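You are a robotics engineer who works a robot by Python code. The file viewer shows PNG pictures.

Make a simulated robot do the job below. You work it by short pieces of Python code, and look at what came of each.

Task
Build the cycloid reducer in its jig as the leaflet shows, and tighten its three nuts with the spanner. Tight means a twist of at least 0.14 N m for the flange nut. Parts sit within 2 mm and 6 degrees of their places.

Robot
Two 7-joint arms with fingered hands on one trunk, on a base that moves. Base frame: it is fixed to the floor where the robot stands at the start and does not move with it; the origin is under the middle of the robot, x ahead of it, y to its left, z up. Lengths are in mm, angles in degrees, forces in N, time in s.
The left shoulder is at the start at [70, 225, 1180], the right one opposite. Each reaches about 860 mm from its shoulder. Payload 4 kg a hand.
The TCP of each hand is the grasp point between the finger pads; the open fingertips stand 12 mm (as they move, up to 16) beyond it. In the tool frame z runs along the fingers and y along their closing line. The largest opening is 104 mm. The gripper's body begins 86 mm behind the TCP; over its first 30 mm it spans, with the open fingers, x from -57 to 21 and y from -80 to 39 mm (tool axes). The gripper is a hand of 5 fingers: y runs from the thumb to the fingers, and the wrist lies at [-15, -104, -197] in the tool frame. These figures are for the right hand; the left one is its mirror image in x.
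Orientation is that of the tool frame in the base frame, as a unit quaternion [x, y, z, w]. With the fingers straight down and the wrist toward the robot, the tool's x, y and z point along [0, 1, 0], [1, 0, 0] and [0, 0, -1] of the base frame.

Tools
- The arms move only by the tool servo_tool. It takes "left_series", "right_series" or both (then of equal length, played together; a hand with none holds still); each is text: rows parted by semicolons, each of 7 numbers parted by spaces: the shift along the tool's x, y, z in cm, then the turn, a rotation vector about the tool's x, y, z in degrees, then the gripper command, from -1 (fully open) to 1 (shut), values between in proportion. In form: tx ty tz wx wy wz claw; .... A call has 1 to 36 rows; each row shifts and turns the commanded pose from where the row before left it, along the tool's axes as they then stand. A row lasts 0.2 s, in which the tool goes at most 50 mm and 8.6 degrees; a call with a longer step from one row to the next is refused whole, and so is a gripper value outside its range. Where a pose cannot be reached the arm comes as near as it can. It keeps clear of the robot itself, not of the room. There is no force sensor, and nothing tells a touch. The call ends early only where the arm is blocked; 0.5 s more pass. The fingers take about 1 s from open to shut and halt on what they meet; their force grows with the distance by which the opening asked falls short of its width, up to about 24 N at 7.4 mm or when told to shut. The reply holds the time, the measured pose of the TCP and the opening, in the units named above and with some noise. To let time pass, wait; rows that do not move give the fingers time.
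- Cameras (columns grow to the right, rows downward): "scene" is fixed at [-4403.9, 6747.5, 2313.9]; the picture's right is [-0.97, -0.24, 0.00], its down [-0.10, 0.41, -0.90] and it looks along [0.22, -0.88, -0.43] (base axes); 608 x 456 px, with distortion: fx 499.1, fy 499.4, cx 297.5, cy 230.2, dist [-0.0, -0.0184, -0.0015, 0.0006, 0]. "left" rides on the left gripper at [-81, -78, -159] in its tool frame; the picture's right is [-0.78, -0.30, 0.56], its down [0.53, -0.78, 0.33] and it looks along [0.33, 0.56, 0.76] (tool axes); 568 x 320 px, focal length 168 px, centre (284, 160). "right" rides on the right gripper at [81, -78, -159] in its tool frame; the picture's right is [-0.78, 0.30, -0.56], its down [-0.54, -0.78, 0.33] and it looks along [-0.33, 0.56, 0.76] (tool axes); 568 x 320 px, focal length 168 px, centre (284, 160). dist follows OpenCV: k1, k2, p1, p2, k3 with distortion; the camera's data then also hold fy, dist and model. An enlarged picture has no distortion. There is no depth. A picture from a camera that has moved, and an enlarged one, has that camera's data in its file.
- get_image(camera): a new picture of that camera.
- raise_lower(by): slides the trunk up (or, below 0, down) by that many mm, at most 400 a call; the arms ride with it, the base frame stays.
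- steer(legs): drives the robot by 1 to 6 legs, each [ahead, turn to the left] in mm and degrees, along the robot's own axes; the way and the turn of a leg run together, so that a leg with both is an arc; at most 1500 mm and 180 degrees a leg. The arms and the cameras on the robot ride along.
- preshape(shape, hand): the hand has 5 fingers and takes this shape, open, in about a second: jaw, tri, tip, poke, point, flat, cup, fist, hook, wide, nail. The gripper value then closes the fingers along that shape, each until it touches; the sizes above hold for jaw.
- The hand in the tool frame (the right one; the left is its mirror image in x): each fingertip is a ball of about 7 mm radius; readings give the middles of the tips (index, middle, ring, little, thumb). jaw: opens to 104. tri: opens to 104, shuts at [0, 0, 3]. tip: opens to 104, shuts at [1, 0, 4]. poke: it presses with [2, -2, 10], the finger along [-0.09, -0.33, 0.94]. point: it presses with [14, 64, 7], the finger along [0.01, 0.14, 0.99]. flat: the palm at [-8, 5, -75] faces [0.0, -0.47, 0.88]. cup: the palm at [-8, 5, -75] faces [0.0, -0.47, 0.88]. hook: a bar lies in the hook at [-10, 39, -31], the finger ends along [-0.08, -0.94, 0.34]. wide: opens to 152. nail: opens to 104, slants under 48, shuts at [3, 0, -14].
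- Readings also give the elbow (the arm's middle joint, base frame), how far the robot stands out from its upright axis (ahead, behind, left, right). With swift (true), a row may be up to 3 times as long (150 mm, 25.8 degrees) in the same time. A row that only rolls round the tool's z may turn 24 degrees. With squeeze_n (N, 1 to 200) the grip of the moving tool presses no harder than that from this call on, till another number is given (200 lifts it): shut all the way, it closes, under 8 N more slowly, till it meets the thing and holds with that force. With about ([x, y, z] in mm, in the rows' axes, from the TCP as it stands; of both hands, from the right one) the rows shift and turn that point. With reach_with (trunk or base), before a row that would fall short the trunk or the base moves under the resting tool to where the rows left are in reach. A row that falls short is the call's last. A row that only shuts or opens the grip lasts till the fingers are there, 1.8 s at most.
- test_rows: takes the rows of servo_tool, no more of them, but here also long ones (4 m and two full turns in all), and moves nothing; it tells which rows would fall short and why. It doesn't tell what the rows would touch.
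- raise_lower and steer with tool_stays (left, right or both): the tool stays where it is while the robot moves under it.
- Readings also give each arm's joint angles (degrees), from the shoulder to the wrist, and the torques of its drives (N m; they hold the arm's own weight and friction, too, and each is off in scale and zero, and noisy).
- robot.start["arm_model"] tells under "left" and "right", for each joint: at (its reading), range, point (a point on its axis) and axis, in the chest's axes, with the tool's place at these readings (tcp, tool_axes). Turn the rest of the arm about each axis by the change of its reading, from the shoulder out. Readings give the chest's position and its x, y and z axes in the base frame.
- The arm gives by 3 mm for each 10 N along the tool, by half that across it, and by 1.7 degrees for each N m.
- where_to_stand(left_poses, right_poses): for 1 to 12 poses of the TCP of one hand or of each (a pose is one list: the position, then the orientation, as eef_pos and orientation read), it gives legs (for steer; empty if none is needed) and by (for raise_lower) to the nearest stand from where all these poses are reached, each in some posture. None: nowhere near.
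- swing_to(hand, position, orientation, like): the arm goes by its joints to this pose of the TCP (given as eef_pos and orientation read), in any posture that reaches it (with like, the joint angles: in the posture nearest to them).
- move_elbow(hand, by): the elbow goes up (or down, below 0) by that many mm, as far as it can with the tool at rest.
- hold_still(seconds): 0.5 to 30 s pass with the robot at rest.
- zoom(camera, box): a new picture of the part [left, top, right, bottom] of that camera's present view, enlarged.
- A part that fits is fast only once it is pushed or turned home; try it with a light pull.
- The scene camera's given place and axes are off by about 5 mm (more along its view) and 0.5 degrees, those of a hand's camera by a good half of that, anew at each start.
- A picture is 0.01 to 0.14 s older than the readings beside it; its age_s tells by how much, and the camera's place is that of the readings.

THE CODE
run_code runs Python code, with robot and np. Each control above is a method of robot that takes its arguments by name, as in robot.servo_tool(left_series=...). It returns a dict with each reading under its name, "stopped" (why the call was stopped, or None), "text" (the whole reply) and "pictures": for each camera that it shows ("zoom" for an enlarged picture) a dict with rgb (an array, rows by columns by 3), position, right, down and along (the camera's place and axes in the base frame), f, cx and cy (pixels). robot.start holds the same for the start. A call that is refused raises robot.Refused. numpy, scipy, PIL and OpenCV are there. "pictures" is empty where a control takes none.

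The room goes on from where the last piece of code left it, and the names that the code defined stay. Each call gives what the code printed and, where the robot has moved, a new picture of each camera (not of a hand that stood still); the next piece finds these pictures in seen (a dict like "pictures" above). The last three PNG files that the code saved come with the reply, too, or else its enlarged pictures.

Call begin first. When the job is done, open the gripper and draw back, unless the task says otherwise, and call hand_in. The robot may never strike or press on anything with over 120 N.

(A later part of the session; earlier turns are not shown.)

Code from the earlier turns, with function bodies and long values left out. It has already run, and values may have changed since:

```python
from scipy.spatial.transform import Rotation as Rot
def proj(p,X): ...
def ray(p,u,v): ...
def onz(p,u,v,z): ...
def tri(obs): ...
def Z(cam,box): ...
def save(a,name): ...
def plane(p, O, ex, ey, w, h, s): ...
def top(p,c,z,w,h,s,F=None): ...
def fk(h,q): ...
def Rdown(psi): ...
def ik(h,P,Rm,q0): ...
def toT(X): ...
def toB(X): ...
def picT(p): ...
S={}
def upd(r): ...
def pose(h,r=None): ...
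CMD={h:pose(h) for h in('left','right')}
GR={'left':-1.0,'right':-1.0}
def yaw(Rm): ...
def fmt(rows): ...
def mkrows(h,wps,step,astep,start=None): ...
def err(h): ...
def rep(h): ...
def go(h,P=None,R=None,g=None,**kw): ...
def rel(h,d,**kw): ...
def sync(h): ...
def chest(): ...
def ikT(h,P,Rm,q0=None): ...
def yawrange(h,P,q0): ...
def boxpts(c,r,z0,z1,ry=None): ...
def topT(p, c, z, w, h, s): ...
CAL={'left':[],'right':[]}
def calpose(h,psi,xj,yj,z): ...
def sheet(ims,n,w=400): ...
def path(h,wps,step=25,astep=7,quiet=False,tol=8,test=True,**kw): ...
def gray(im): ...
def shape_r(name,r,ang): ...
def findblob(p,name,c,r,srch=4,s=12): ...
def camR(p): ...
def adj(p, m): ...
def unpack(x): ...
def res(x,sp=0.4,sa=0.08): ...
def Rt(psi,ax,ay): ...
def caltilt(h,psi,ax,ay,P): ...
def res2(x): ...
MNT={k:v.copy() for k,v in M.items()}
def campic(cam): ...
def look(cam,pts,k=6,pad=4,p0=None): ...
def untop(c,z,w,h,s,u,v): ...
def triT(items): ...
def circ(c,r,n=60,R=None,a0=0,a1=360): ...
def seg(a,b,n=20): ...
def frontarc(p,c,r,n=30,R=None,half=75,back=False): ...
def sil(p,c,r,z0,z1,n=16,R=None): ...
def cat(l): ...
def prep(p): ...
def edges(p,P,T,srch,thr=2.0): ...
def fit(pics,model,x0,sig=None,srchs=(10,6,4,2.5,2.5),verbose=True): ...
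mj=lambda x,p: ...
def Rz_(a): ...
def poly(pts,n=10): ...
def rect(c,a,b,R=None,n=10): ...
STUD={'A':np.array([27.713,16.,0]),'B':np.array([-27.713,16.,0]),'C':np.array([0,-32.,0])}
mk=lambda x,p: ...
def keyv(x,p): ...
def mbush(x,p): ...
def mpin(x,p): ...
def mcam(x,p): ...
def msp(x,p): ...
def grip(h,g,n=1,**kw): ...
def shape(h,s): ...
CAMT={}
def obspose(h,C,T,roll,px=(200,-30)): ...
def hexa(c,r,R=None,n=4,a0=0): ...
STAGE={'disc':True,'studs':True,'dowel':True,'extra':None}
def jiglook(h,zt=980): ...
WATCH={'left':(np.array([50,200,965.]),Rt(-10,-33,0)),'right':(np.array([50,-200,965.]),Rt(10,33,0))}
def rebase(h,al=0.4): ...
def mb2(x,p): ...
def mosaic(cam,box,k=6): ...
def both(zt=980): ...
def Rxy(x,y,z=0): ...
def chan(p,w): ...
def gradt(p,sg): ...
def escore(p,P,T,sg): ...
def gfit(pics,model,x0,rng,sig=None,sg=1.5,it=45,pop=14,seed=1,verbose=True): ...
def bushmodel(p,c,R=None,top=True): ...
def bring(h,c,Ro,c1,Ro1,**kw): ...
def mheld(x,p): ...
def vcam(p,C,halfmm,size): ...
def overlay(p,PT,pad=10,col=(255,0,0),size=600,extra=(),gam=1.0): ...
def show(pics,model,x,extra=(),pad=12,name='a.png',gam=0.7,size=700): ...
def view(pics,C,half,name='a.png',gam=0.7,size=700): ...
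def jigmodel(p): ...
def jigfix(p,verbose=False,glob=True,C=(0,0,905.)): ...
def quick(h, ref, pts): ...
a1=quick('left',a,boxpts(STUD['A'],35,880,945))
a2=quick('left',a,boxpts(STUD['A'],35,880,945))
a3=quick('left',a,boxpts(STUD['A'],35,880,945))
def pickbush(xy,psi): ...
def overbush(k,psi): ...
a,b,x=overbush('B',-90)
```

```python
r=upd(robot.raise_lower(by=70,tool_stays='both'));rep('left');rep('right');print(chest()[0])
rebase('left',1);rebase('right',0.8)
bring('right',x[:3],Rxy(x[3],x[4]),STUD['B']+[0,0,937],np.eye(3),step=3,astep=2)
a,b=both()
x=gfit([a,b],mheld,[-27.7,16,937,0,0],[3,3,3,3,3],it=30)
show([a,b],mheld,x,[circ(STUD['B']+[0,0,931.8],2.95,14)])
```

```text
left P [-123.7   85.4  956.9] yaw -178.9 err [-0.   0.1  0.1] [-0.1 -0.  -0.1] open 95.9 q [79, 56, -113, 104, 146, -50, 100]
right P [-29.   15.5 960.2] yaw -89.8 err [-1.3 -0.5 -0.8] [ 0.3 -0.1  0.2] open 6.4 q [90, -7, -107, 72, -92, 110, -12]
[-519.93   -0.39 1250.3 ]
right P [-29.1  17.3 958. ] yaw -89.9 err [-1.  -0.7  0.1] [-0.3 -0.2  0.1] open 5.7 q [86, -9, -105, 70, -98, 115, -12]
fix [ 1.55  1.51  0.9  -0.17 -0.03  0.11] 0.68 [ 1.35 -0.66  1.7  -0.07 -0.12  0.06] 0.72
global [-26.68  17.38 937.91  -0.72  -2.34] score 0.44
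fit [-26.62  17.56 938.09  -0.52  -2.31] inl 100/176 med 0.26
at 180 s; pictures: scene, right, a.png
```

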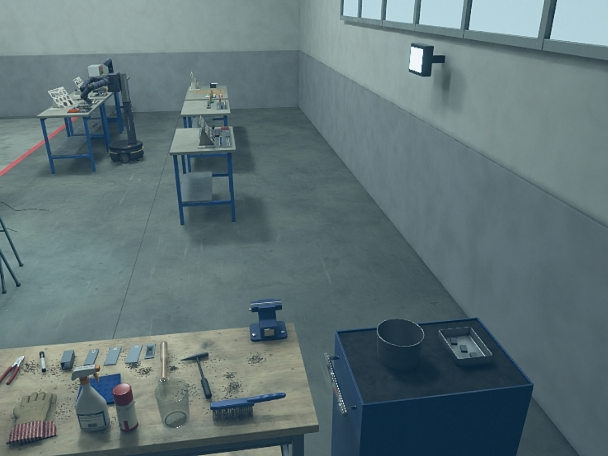

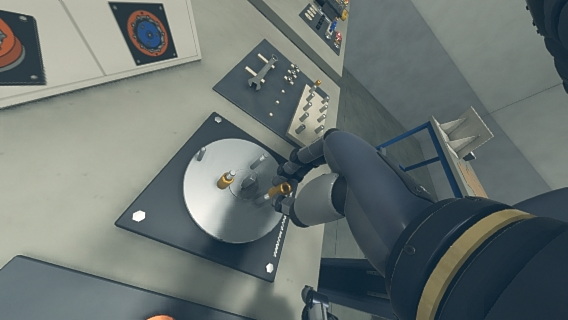

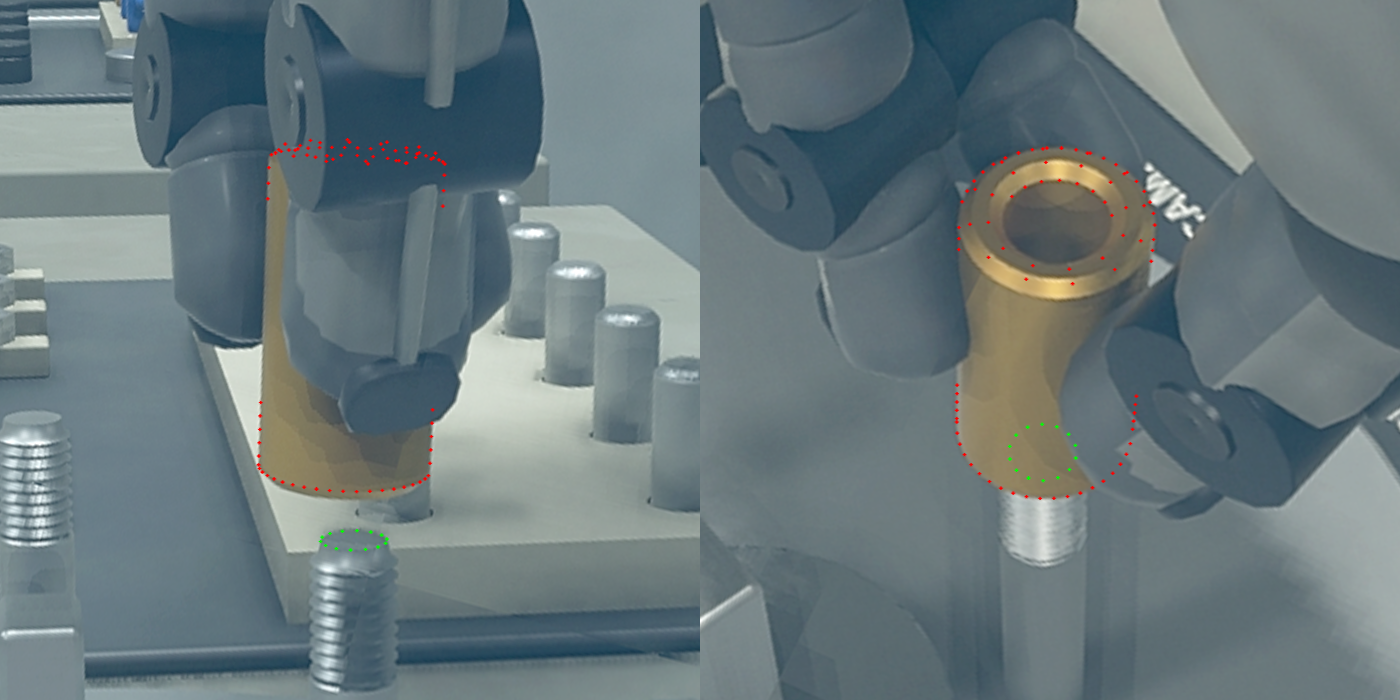

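```python
bring('right',x[:3],Rxy(x[3]*.5,x[4]*.5),STUD['B']+[0,0,935],np.eye(3),step=3,astep=2)
a,b=both()
x=gfit([a,b],mheld,[-27.7,16,935,0,0],[3,3,3,3,3],it=30)
show([a,b],mheld,x,[circ(STUD['B']+[0,0,931.8],2.95,14)])
```

```text
right P [-30.2  16.8 954.3] yaw -89.8 err [-1.5  0.5 -0.5] [-0.4 -0.2  0. ] open 5.7 q [86, -9, -105, 69, -98, 115, -12]
fix [ 0.56  1.53 -1.4  -0.11  0.05  0.08] 0.67 [ 1.01  0.53  0.5  -0.02  0.07  0.03] 0.71
global [-28.63  15.38 933.35  -0.29  -1.34] score 0.44
fit [-28.57  15.47 933.47  -0.07  -1.52] inl 94/176 med 0.20
at 182 s; pictures: scene, right, a.png
```

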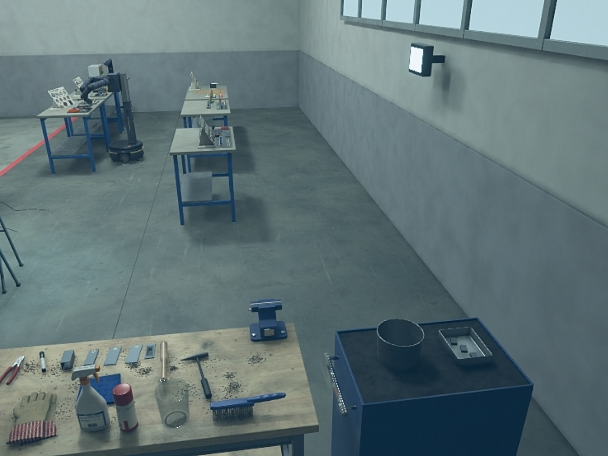

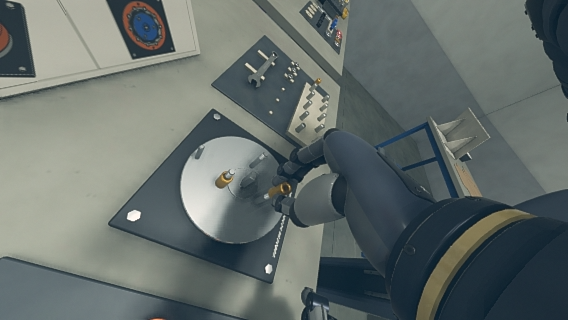

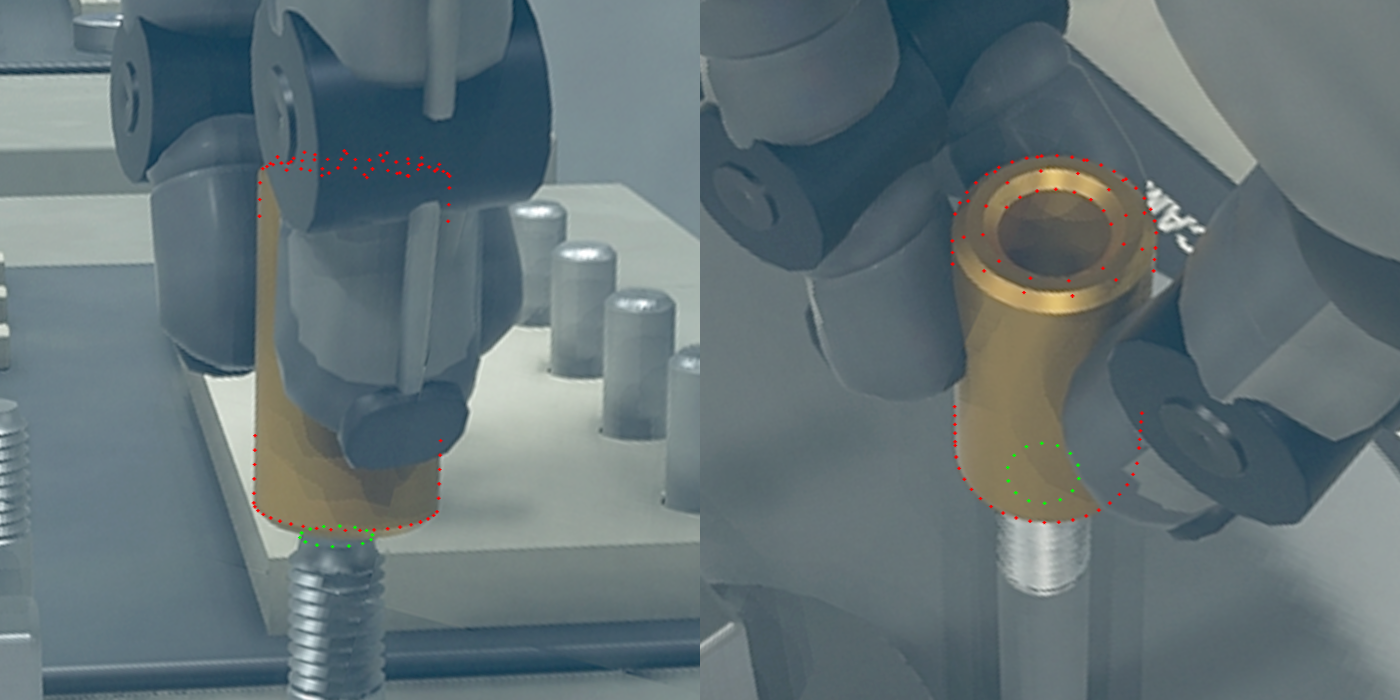

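```python
rel('right',[0.6,0.4,-2],step=3,quiet=True);rel('right',[0,0,-10],step=3)
a1=quick('left',a,boxpts(STUD['B'],25,885,965));b1=quick('right',b,boxpts(STUD['B'],25,885,965))
view([a1,b1],STUD['B']+[0,0,930],35)
```

```text
right P [-28.8  16.2 942.3] yaw -89.8 err [-0.6 -0.5 -0.5] [-0.4 -0.2  0. ] open 6.8 q [84, -9, -105, 68, -100, 115, -13]
at 183 s; pictures: scene, right, a.png
```

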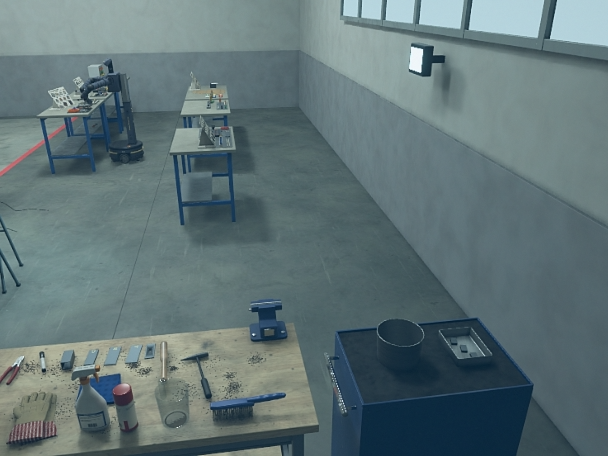

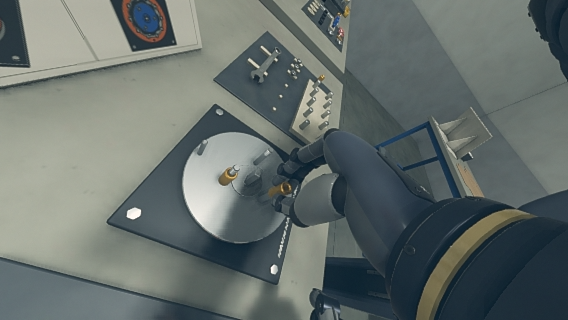

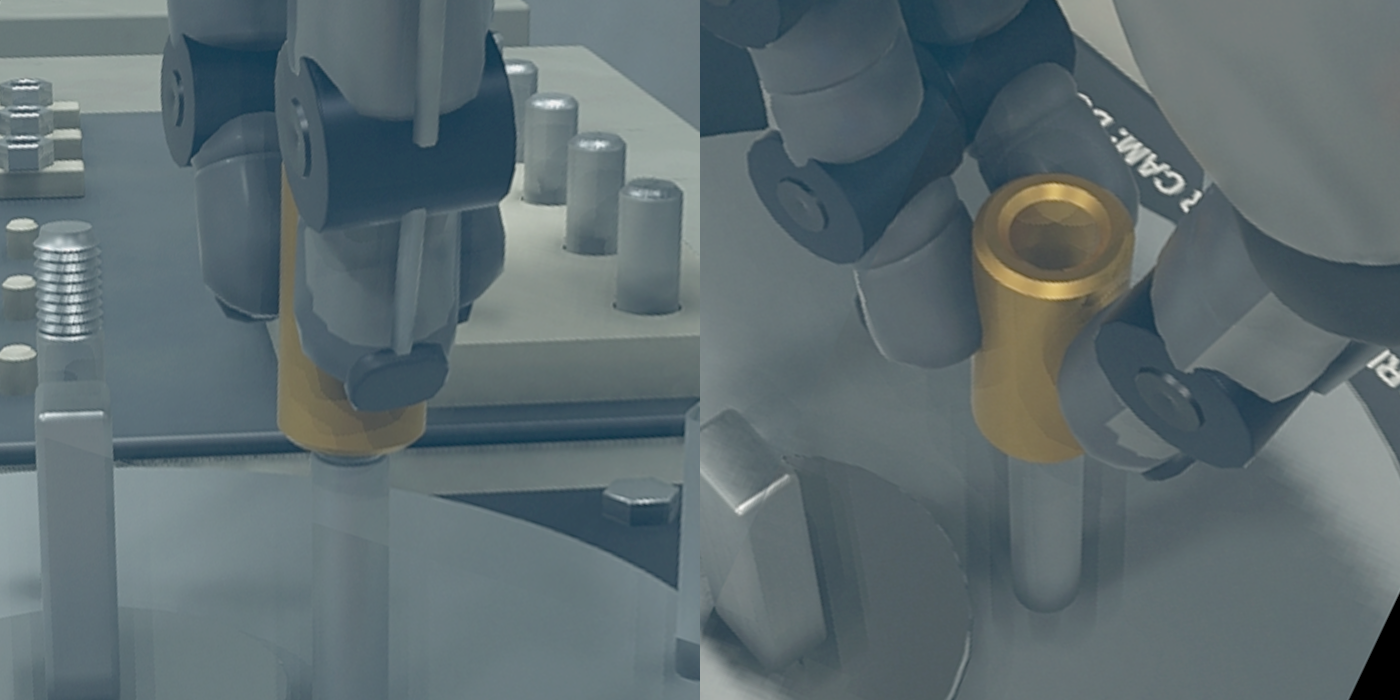

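```python
rel('right',[0,0,-35],step=6)
grip('right',0.6,3)
rel('right',[0,0,75],step=12)
STAGE['bare']='C'
pickbush([-69.9,-415.8],-20)
a,b,x=overbush('C',-10)
view([a,b],[0,0,915],70,name='b.png')
```

```text
right P [-28.5  16.5 908.6] yaw -89.8 err [-0.4 -0.2  0.8] [-0.4 -0.2  0. ] open 6.9 q [78, -10, -103, 65, -107, 114, -14]
right P [-29.7  16.5 982. ] yaw -89.8 err [-1.6 -0.2 -0.8] [-0.4 -0.2  0. ] open 20.6 q [91, -9, -106, 71, -92, 115, -12]
right P [ -72.8 -414.4  926.7] yaw -20.0 err [-2.9  1.4  1.7] [-0.1 -0.2  0. ] open 30.3 q [104, 87, -129, 122, -143, 54, -102]
global [ -70.14 -415.63] score 0.73
fit [ -70.17 -415.64] inl 72/88 med 0.55
right P [ -70.8 -416.7  887.8] yaw -20.0 err [ 0.1 -1.3  0.8] [-0.2 -0.1  0. ] open 28.8 q [98, 84, -131, 120, -149, 50, -95]
right P [ -73.2 -417.3  977. ] yaw -19.9 err [-2.3 -2.   1. ] [-0.   0.1  0.1] open 5.2 q [110, 90, -124, 126, -133, 61, -112]
[[8.9, 8.5, 5.2], [-9.2, 10.1, 4.0], [-25.1, -5.2, -65.5], [-36.7, -6.2, -70.8], [1.1, -11.5, 3.4]]
right P [  0.5 -32.1 976.2] yaw -10.2 err [ 0.5 -0.1  0.2] [ 0.1  0.1 -0.2] open 6.3 q [94, 21, -108, 109, -128, 82, -73]
right P [ -0.6 -31.2 960.6] yaw -10.2 err [-0.6  0.8 -0.4] [ 0.   0.2 -0.2] open 4.7 q [93, 20, -109, 109, -130, 81, -73]
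fix [ 0.13  1.54 -0.65 -0.14 -0.02  0.05] 0.63 [ 0.55  0.37 -0.3  -0.03 -0.03 -0.03] 0.81
global [  0.42 -32.34 937.61  -1.39   2.32] score 0.55
fit [  0.58 -32.28 937.7   -1.42   1.66] inl 120/176 med 0.30
at 205 s; pictures: scene, right, a.png, b.png
```

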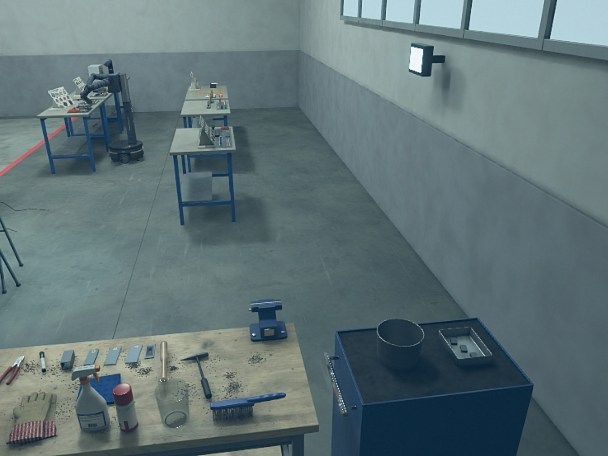

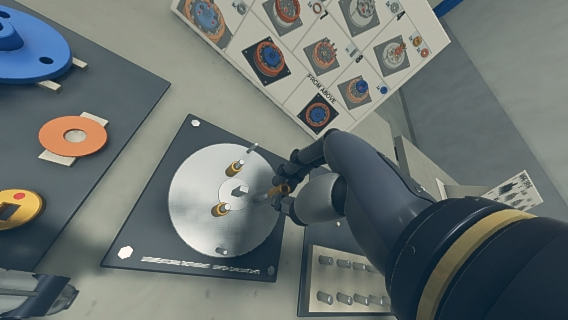

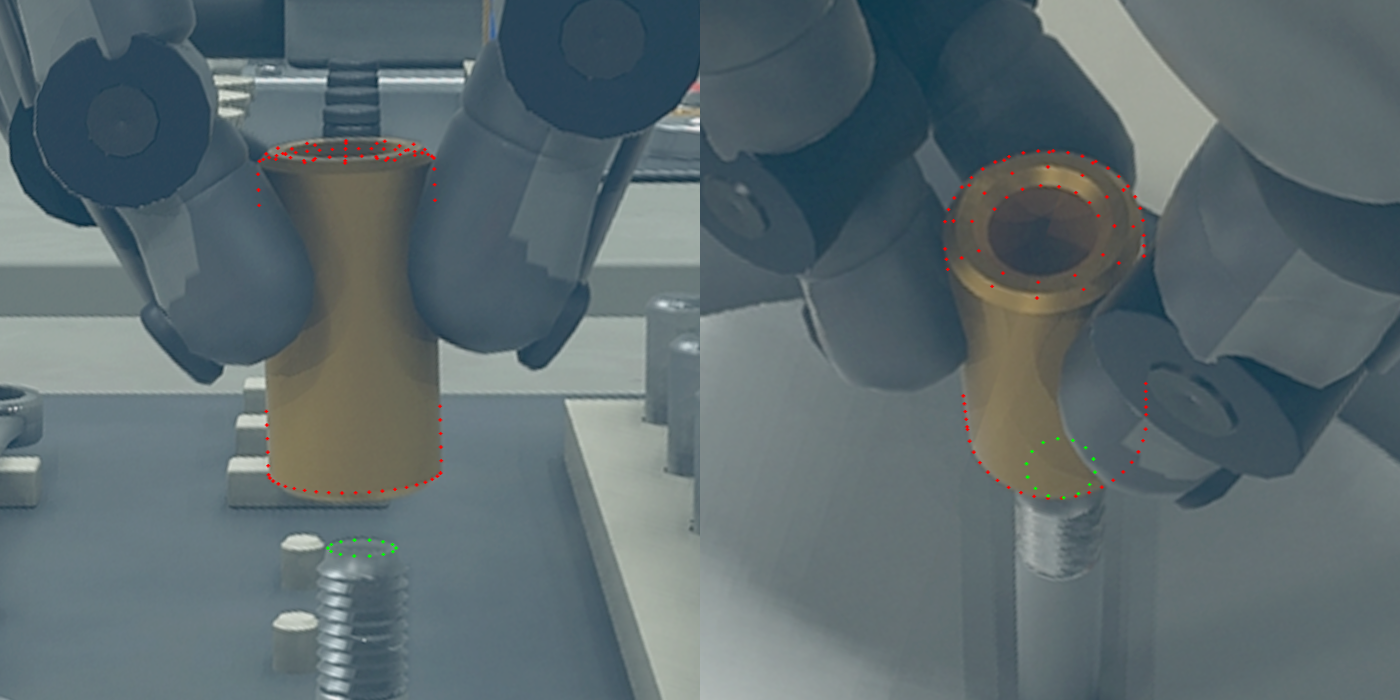

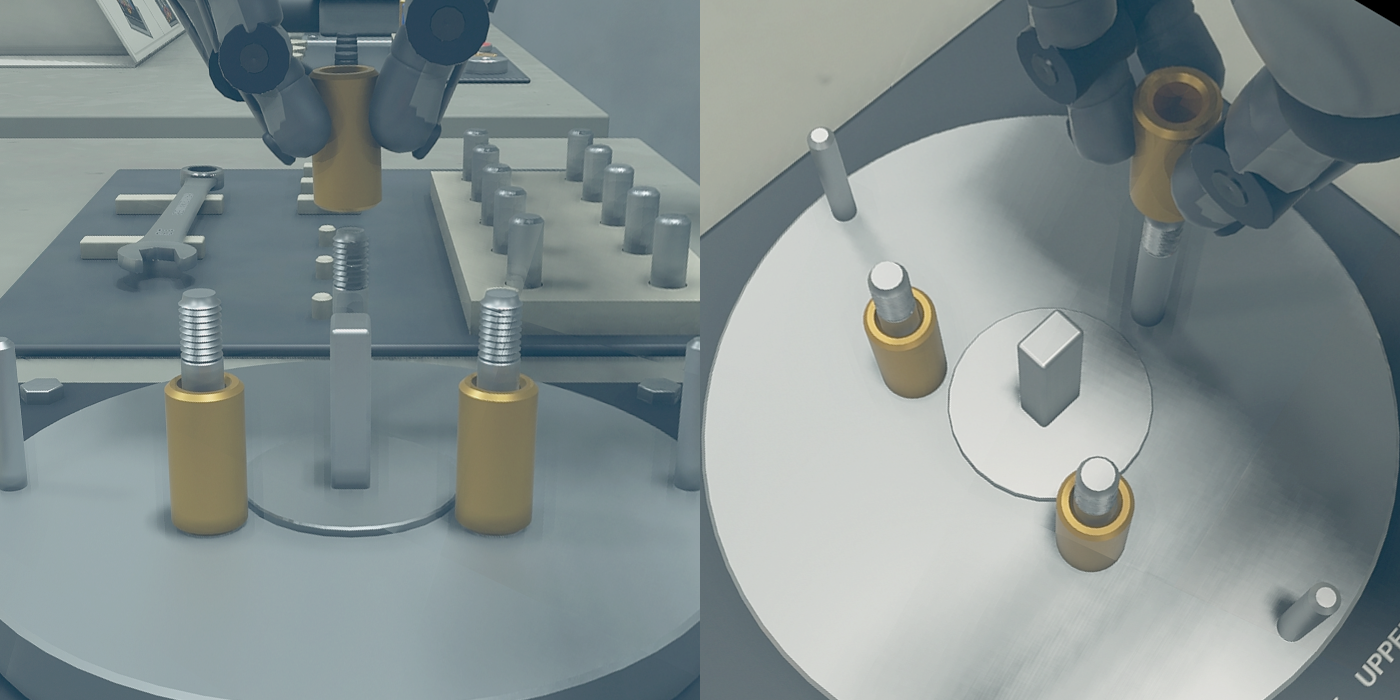

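```python
bring('right',x[:3],Rxy(x[3]*.7,x[4]*.7),STUD['C']+[0,0,934],np.eye(3),step=3,astep=2)
rel('right',[0,0,-12],step=3)
a1=quick('left',a,boxpts(STUD['C'],25,885,965));b1=quick('right',b,boxpts(STUD['C'],25,885,965))
view([a1,b1],STUD['C']+[0,0,930],35,size=500)
```

```text
right P [ -1.1 -33.1 956.9] yaw -10.2 err [-0.  -1.  -0.4] [-0.2  0.3 -0.2] open 4.7 q [92, 21, -109, 110, -132, 81, -71]
right P [ -1.5 -32.4 945.4] yaw -10.2 err [-0.5 -0.2  0.1] [-0.1  0.3 -0.1] open 4.7 q [91, 21, -110, 109, -134, 80, -71]
at 207 s; pictures: scene, right, a.png
```

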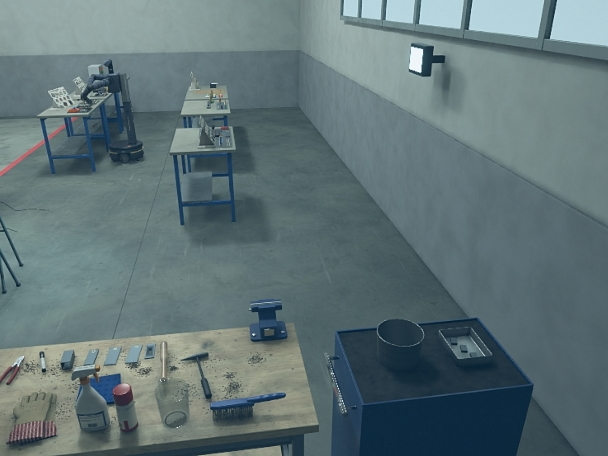

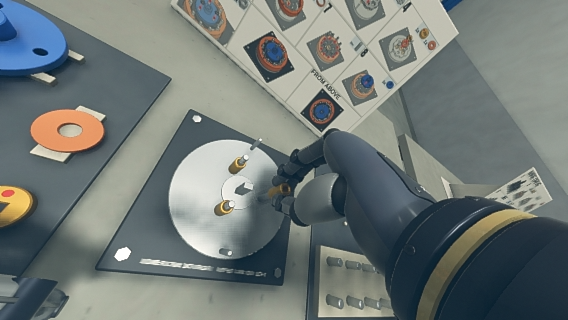

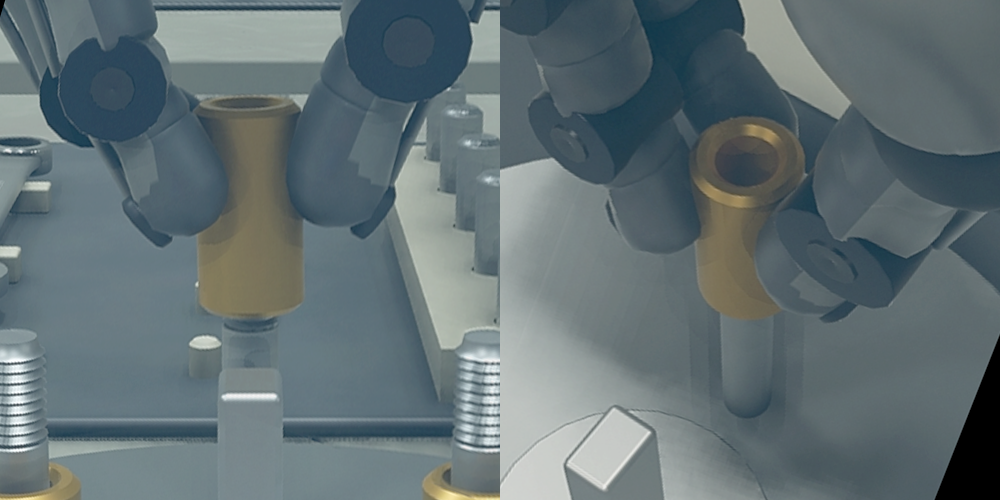

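```python
rel('right',[0,0,-35.5],step=6)
grip('right',0.6,3)
rel('right',[0,0,90],step=12)
STAGE['bare']=''
go('right',[-40,-280,1040],-10);shape('right','fist')
WATCH['right']=obspose('right',np.array([0,-255,1005.]),[0,0,922],178,px=(130,-10));print(WATCH['right'][0])
Pw,Rw=WATCH['right']
path('right',[(Pw+[0,-90,60],Rw,-1),(Pw,Rw,-1)],step=25,astep=6)
Pl,Rl_=CMD['left']
path('left',[(Pl+[0,90,60],Rl_,-1),([-60,260,1030],Rdown(0),-1)],step=25,astep=6)
shape('left','tip')
for xy in([-124.7,175],[-64.7,175]):
    rows,_=mkrows('left',[([*xy,950],Rdown(45),0),([*xy,920],Rdown(90),0),([*xy,872],Rdown(90),0)],25,7);print(robot.test_rows(left_series=fmt(rows))['text'][:300])
    print(ikT('left',[*xy,872],Rdown(90),[100,30,-110,110,80,-90,150]))
```

```text
right P [ -1.6 -32.3 909.1] yaw -10.2 err [-0.5 -0.2 -0.7] [-0.3  0.4 -0.2] open 4.8 q [88, 20, -112, 107, -138, 78, -69]
right P [  -1.3  -32.9 1000.1] yaw -10.2 err [-0.2 -0.8  0.3] [-0.3  0.4 -0.2] open 20.0 q [96, 22, -106, 111, -127, 83, -74]
right P [ -39.6 -280.1 1041.7] yaw -10.0 err [ 0.4 -0.1  1.7] [-0.3  0.2  0. ] open 20.0 q [105, 70, -109, 130, -126, 72, -103]
[-124.77 -110.67  962.6 ]
right P [-124.7 -110.7  963.4] yaw -179.1 err [ 0.1 -0.   0.8] [-0.   0.2 -0.1] open 0.0 q [78, 60, -111, 104, -36, 53, -80]
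left P [ -61.3  260.4 1031.2] yaw 0.2 err [-1.3  0.4  1.2] [-0.   0.   0.2] open 95.9 q [103, 72, -110, 133, 52, -66, 71]
left hand would fall short: row 13, 14 (row 13: joint 6, 7 at its end (1 is at the shoulder); short by 2.0 mm and 3.0 degrees; the last pose is in reach with the trunk moved by -50.0 mm; with reach_with the robot looks for a place from which the rows are in reach)
left fingertips at the last pose, a
(array([  68.79,   31.98,  -99.56,  109.93,   61.21, -112.  ,  169.  ]), np.float64(25.834211716246617))
every row is in reach
left fingertips at the last pose, as now bent (base frame): [[501.0, 265.0, 869.0], [516.0, 207.0, 920.0], [503.0, 197.0, 930.0], [493.0, 192.0, 936.0], [547.0, 162.0, 871.0]]
(array([  76.91,   26.1 , -106.65,  100.42,   66.53, -106.99,  169.  ]), np.float64(0.0003474356684495866))
at 230 s; pictures: scene, right, left
```

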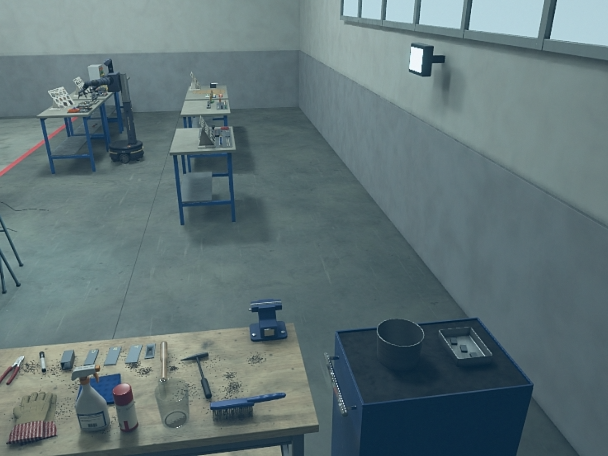

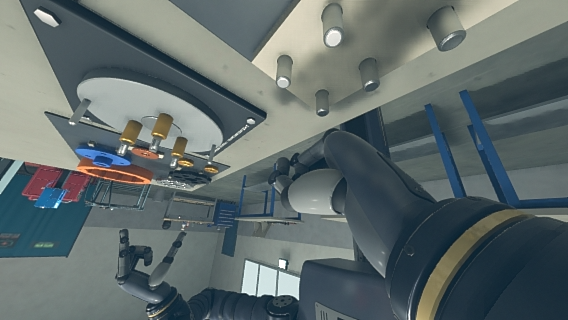

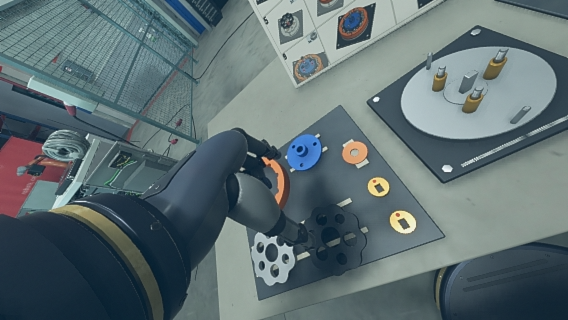

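```python
def truepose(p):
    cp,cr=CAMT[p['cam']];Rm=camR(p)@cr.T;return p['position']-Rm@cp,Rm
def bushes(p):
    return cat([circ(s+[0,0,913.9],6.7,10) for s in STUD.values()])
def G(mm): return 1-2*mm/104.
path('left',[([-64.7,175,950],Rdown(45),G(48)),([-64.7,175,920],Rdown(89),G(48)),([-64.7,175,900],Rdown(89),G(48))]);rebase('left')
print(S['left_fingertips'])
a=jigfix(look('left',boxpts([0,0],93,874,876)+boxpts([-64.7,175],25,864,900)));print(a['shift'],a['inl'],truepose(a)[0],CMD['left'][0])
CAM=dict(h=12.)
def cammodel(p,c,R,bottom=True):
    # c: centre of top face; R x-axis toward the dot
    c=np.asarray(c,float);ax=R[:,2]
    l=[circ(c,15.5,30,R),rect(c-R[:,0]*2.5,7.15,5.15,R,7),circ(c+R[:,0]*10.8,2.95,12,R),frontarc(p,c-ax,16.45,16,R,back=True,half=88)]
    if bottom:l.append(frontarc(p,c-ax*(CAM['h']-1),16.45,16,R,half=88))
    return cat(l)
mc=lambda x,p:cammodel(p,x[:3],Rz_(x[3]),False)
x=gfit([a],mc,[-64.7,175,876,0],[3,3,0.3,4],it=20)
show([a],mc,x,pad=25)
b=jiglook('right');print(b['shift'],b['inl']);show([a,b],lambda x,p:jigmodel(p),0,pad=0,name='b.png',size=780)
```

```text
left P [-65.1 175.8 902.1] yaw 89.2 err [-0.4  0.8  2.1] [ 0.2 -0.   0.2] open 48.1 q [85, 26, -111, 104, 73, -105, 170]
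[[0.2, 30.6, 4.6], [8.0, -3.5, -46.6], [25.1, -7.2, -56.3], [37.4, -8.3, -62.2], [0.3, -32.3, 2.1]]
[ 1.13  0.77 -0.5  -0.12  0.1   0.13] 0.175 [-63.96 178.04 899.5 ] [-64.86 175.32 900.84]
global [-64.45 174.35 876.29  -0.63] score 0.65
fit [-64.47 174.26 876.32  -0.35] inl 55/86 med 0.58
[-0.82 -1.44  0.35  0.03  0.07  0.09] 0.75
at 235 s; pictures: scene, left, a.png, b.png
```

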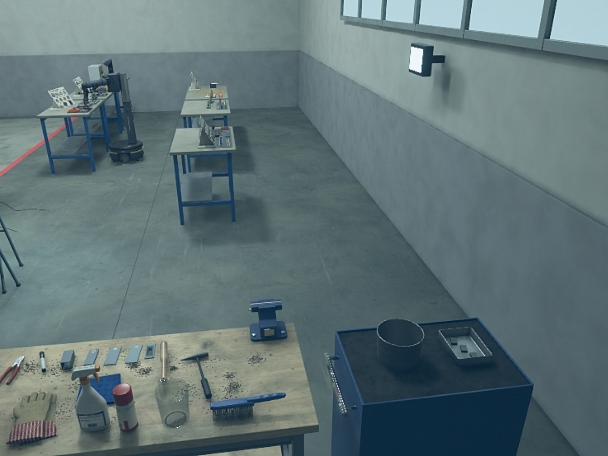

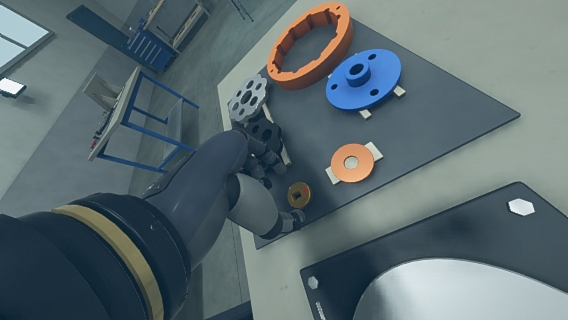

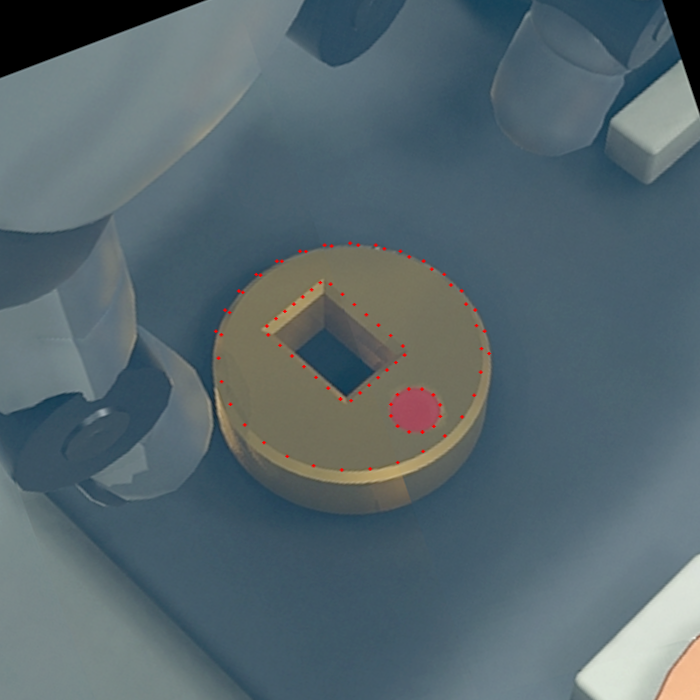

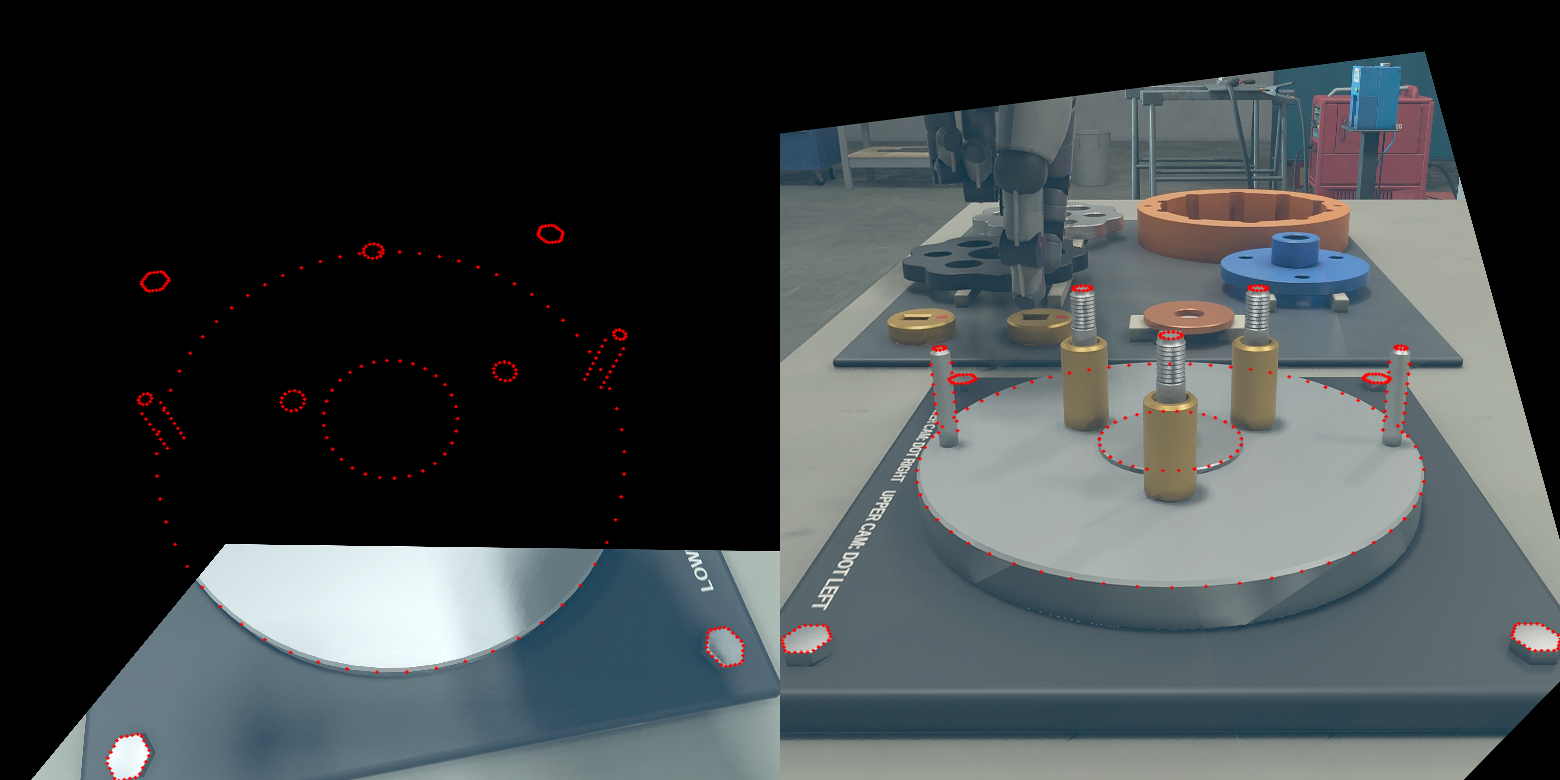

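```python
for h in('left','right'):
    D=np.array([p['tcp'][1].T@(p['position']-p['tcp'][0]) for p in CAL[h]]);print(h);print(D,D.mean(0),D.std(0))
    Rs=Rot.from_matrix([p['tcp'][1].T@camR(p) for p in CAL[h]]);m=Rs.mean();print(np.degrees((Rs*m.inv()).as_rotvec()).std(0))
    cr=m.as_matrix();CAMT[h]=(D.mean(0)+cr@MNT[h][:3],cr@Rot.from_rotvec(np.radians(MNT[h][3:])).as_matrix());print(CAMT[h][0])
print(truepose(a)[0])
```

```text
left
[[ -80.82  -78.1  -160.5 ]
 [ -81.08  -78.86 -160.34]
 [ -81.78  -80.57 -159.05]
 [ -82.88  -77.5  -159.63]
 [ -81.66  -78.31 -160.48]
 [ -82.15  -78.15 -158.71]
 [ -80.68  -78.97 -159.58]
 [ -79.92  -78.4  -158.34]
 [ -81.04  -77.53 -159.18]] [ -81.33  -78.49 -159.53] [0.83 0.87 0.74]
[0.06 0.1  0.11]
[ -80.95  -80.13 -161.34]
right
[[  81.61  -78.88 -159.6 ]
 [  81.55  -79.41 -158.99]
 [  81.1   -78.21 -160.09]
 [  79.97  -78.2  -158.61]
 [  81.21  -79.02 -159.42]
 [  80.57  -79.48 -157.94]
 [  79.16  -80.29 -158.63]
 [  80.58  -78.36 -159.28]
 [  81.02  -77.73 -157.57]
 [  82.24  -76.84 -158.72]] [  80.9   -78.64 -158.88] [0.84 0.93 0.72]
[0.06 0.05 0.08]
[  82.15  -78.71 -158.84]
[-64.47 176.31 900.66]
at 235 s; pictures: none, as the robot has not moved
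```

```python
def err(h):
    p,r=pose(h);return (p-CMD[h][0]),np.degrees(Rot.from_matrix(r@CMD[h][1].T).as_rotvec())
def rebase(h,al=0.5):
    p,r=truepose(campic(h));e=p-CMD[h][0];a=Rot.from_matrix(r@CMD[h][1].T).as_rotvec()
    CMD[h]=(CMD[h][0]+al*e,Rot.from_rotvec(a*al).as_matrix()@CMD[h][1]);return e
rel('left',[0,-1.7,-14],step=6,quiet=True);rel('left',[0,0,-11.3],step=4)
b1=quick('right',b,boxpts([-64.7,175],30,860,900))
grip('left',G(38));grip('left',1,2,squeeze_n=10);print(S['left_opening'],S['left_fingertips'])
b2=quick('right',b,boxpts([-64.7,175],30,860,900))
rel('left',[0,0,24],step=8)
b3=quick('right',b,boxpts([-64.7,175],30,860,920));a3=look('left',boxpts([-64.7,175],30,880,910))
view([b1,b2,b3,a3],[-64.7,175,885],35,size=390)
```

```text
left P [-66.1 173.  875.7] yaw 89.4 err [-1.2 -0.7  0.2] [ 0.1 -0.   0.3] open 48.1 q [83, 24, -113, 101, 71, -103, 171]
27.7 [[0.1, 20.4, 3.6], [8.3, -4.9, -47.8], [25.1, -7.2, -56.3], [36.1, -8.2, -62.5], [0.3, -22.5, 2.3]]
left P [-63.5 172.4 899.5] yaw 89.1 err [ 1.4 -1.2 -0. ] [-0.  -0.1  0. ] open 27.6 q [85, 25, -111, 104, 73, -105, 171]
at 240 s; pictures: scene, left, a.png
```

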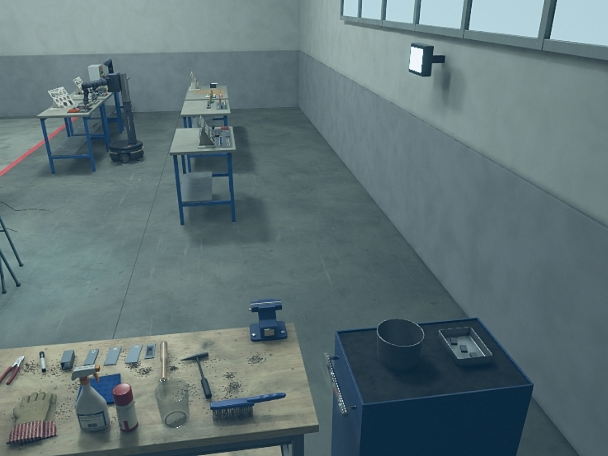

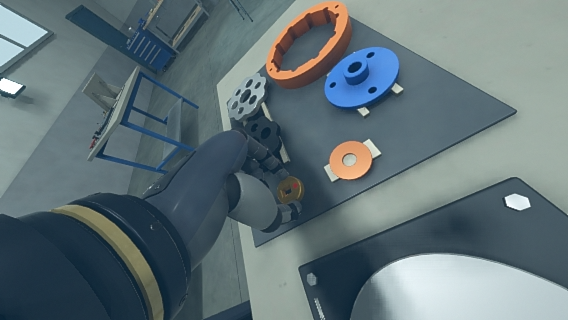

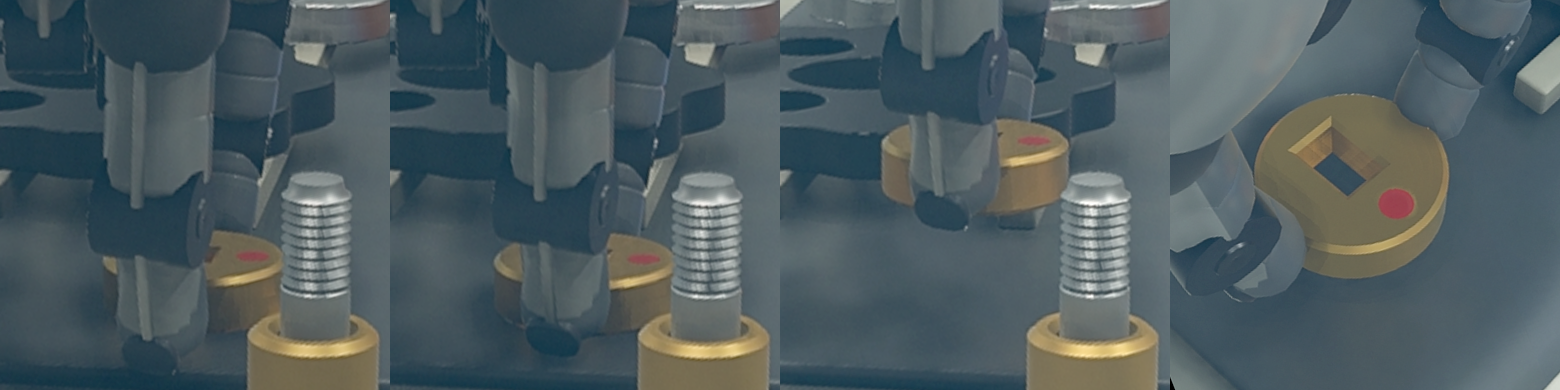

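```python
path('left',[([-64.7,175,940],Rdown(85),1),([-55,150,975],Rdown(45),1),([0,-2.5,970],Rdown(-1),1),([0,-2.5,950],Rdown(-1),1)],step=20,astep=6)
a,b=both();P=truepose(a)[0];print(P)
def mcam(x,p): return cammodel(p,x[:3],Rxy(x[3],x[4])@Rz_(x[5]))
x=gfit([a,b],mcam,[P[0],P[1],P[2]+1,0,0,-90],[3,3,4,6,6,6],it=45)
KEYTOP=rect([0,0,921.7],3.6,5.57)
show([a,b],mcam,x,[KEYTOP],pad=18)
```

```text
left P [  0.9  -2.1 948.9] yaw -1.0 err [ 0.9  0.4 -1.1] [-0.3 -0.  -0. ] open 27.1 q [96, 16, -116, 106, 49, -70, 104]
fix [ 0.23 -0.25  0.02 -0.08 -0.    0.06] 0.77 [-0.94 -1.47  0.46  0.03  0.05  0.09] 0.74
[  0.95  -2.02 949.82]
global [  0.55  -1.88 947.32  -2.89  -0.12 -91.93] score 0.46
fit [  0.63  -1.64 947.16  -2.6    0.11 -91.73] inl 92/204 med 0.53
at 245 s; pictures: scene, left, a.png
```

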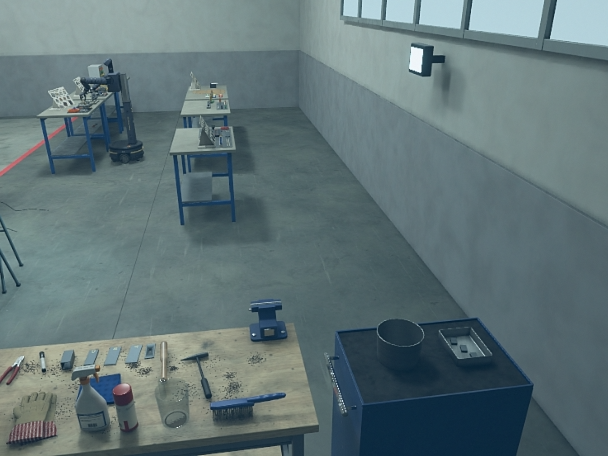

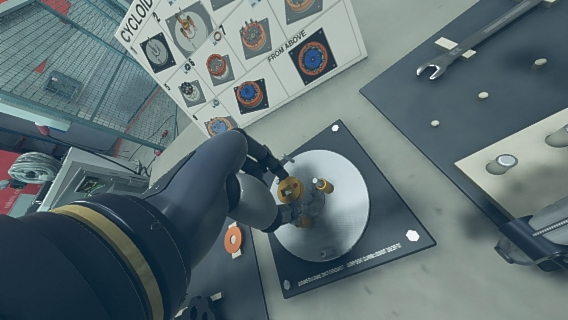

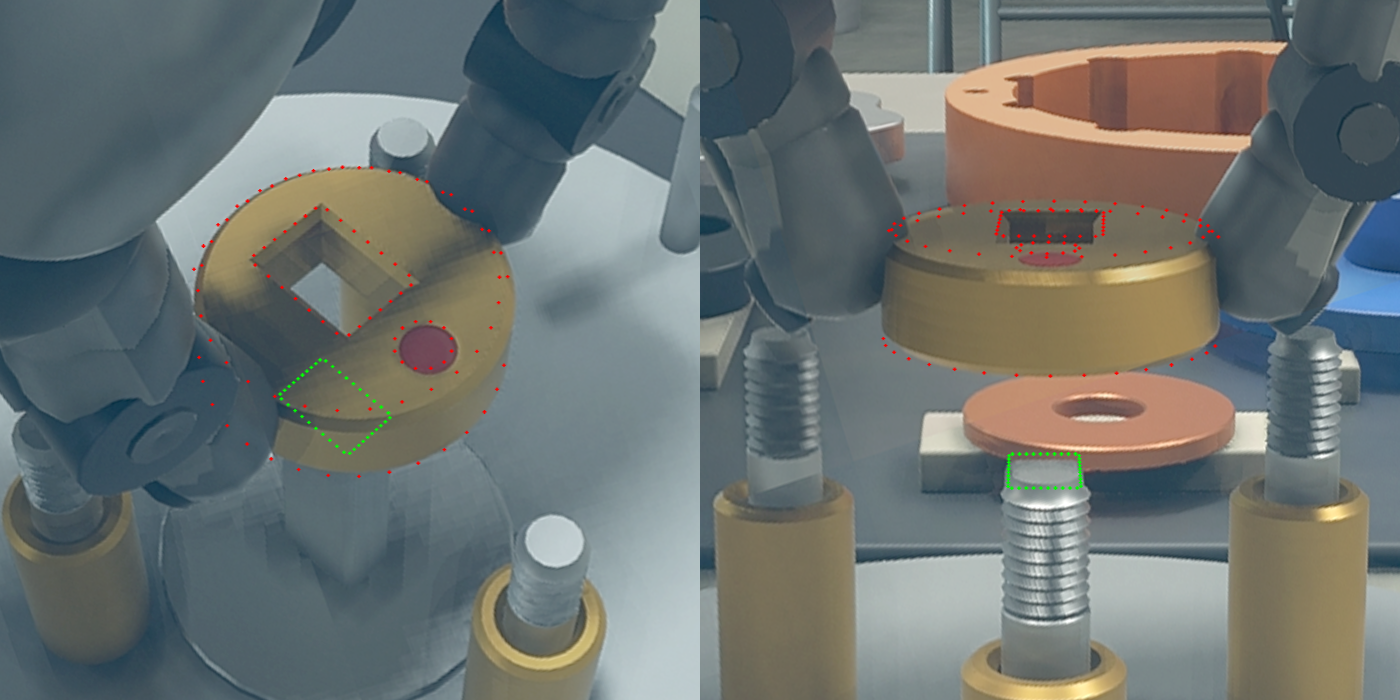

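```python
CAM=dict(h=11.,R=16.1,rt=15.3,sa=7.15,sb=5.15,e=2.5,dot=10.6,ch=0.9)
def cammodel(p,c,R,bottom=True,K=None):
    K=CAM if K is None else K
    c=np.asarray(c,float);ax=R[:,2]
    l=[circ(c,K['rt'],30,R),rect(c-R[:,0]*K['e'],K['sa'],K['sb'],R,7),circ(c+R[:,0]*K['dot'],2.9,12,R),frontarc(p,c-ax*K['ch'],K['R'],16,R,half=70)]
    if bottom:l+=[frontarc(p,c-ax*(K['h']-K['ch']),K['R'],16,R,half=80),sil(p,c,K['R'],-K['h']+1.5,-1.5,4,R)]
    return cat(l)
keys=list(CAM)
def mcam2(x,p): return cammodel(p,x[:3],Rxy(x[3],x[4])@Rz_(x[5]),True,dict(zip(keys,x[6:])))
y=gfit([a,b],mcam2,list(x[:3])+[-1,0,-91.5]+[CAM[k] for k in keys],[1,1,1,4,2,2,2,.5,.6,.4,.4,.3,.5,.4],it=70,pop=8,sg=1.0)
print(dict(zip(keys,y[6:].round(2))))
show([a,b],mcam2,y,[KEYTOP],pad=8,size=780)
```

```text
global [  0.76  -2.04 946.7    0.03   0.19 -90.92  10.86  16.41  15.75   7.12   5.25   2.8   10.74   1.26] score 0.63
fit [  0.81  -2.03 946.63   0.12   0.06 -90.86  10.04  16.69  15.74   7.01   5.39   3.07  10.74   1.02] inl 156/220 med 0.21
{'h': np.float64(10.04), 'R': np.float64(16.69), 'rt': np.float64(15.74), 'sa': np.float64(7.01), 'sb': np.float64(5.39), 'e': np.float64(3.07), 'dot': np.float64(10.74), 'ch': np.float64(1.02)}
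at 245 s; pictures: a.png
```

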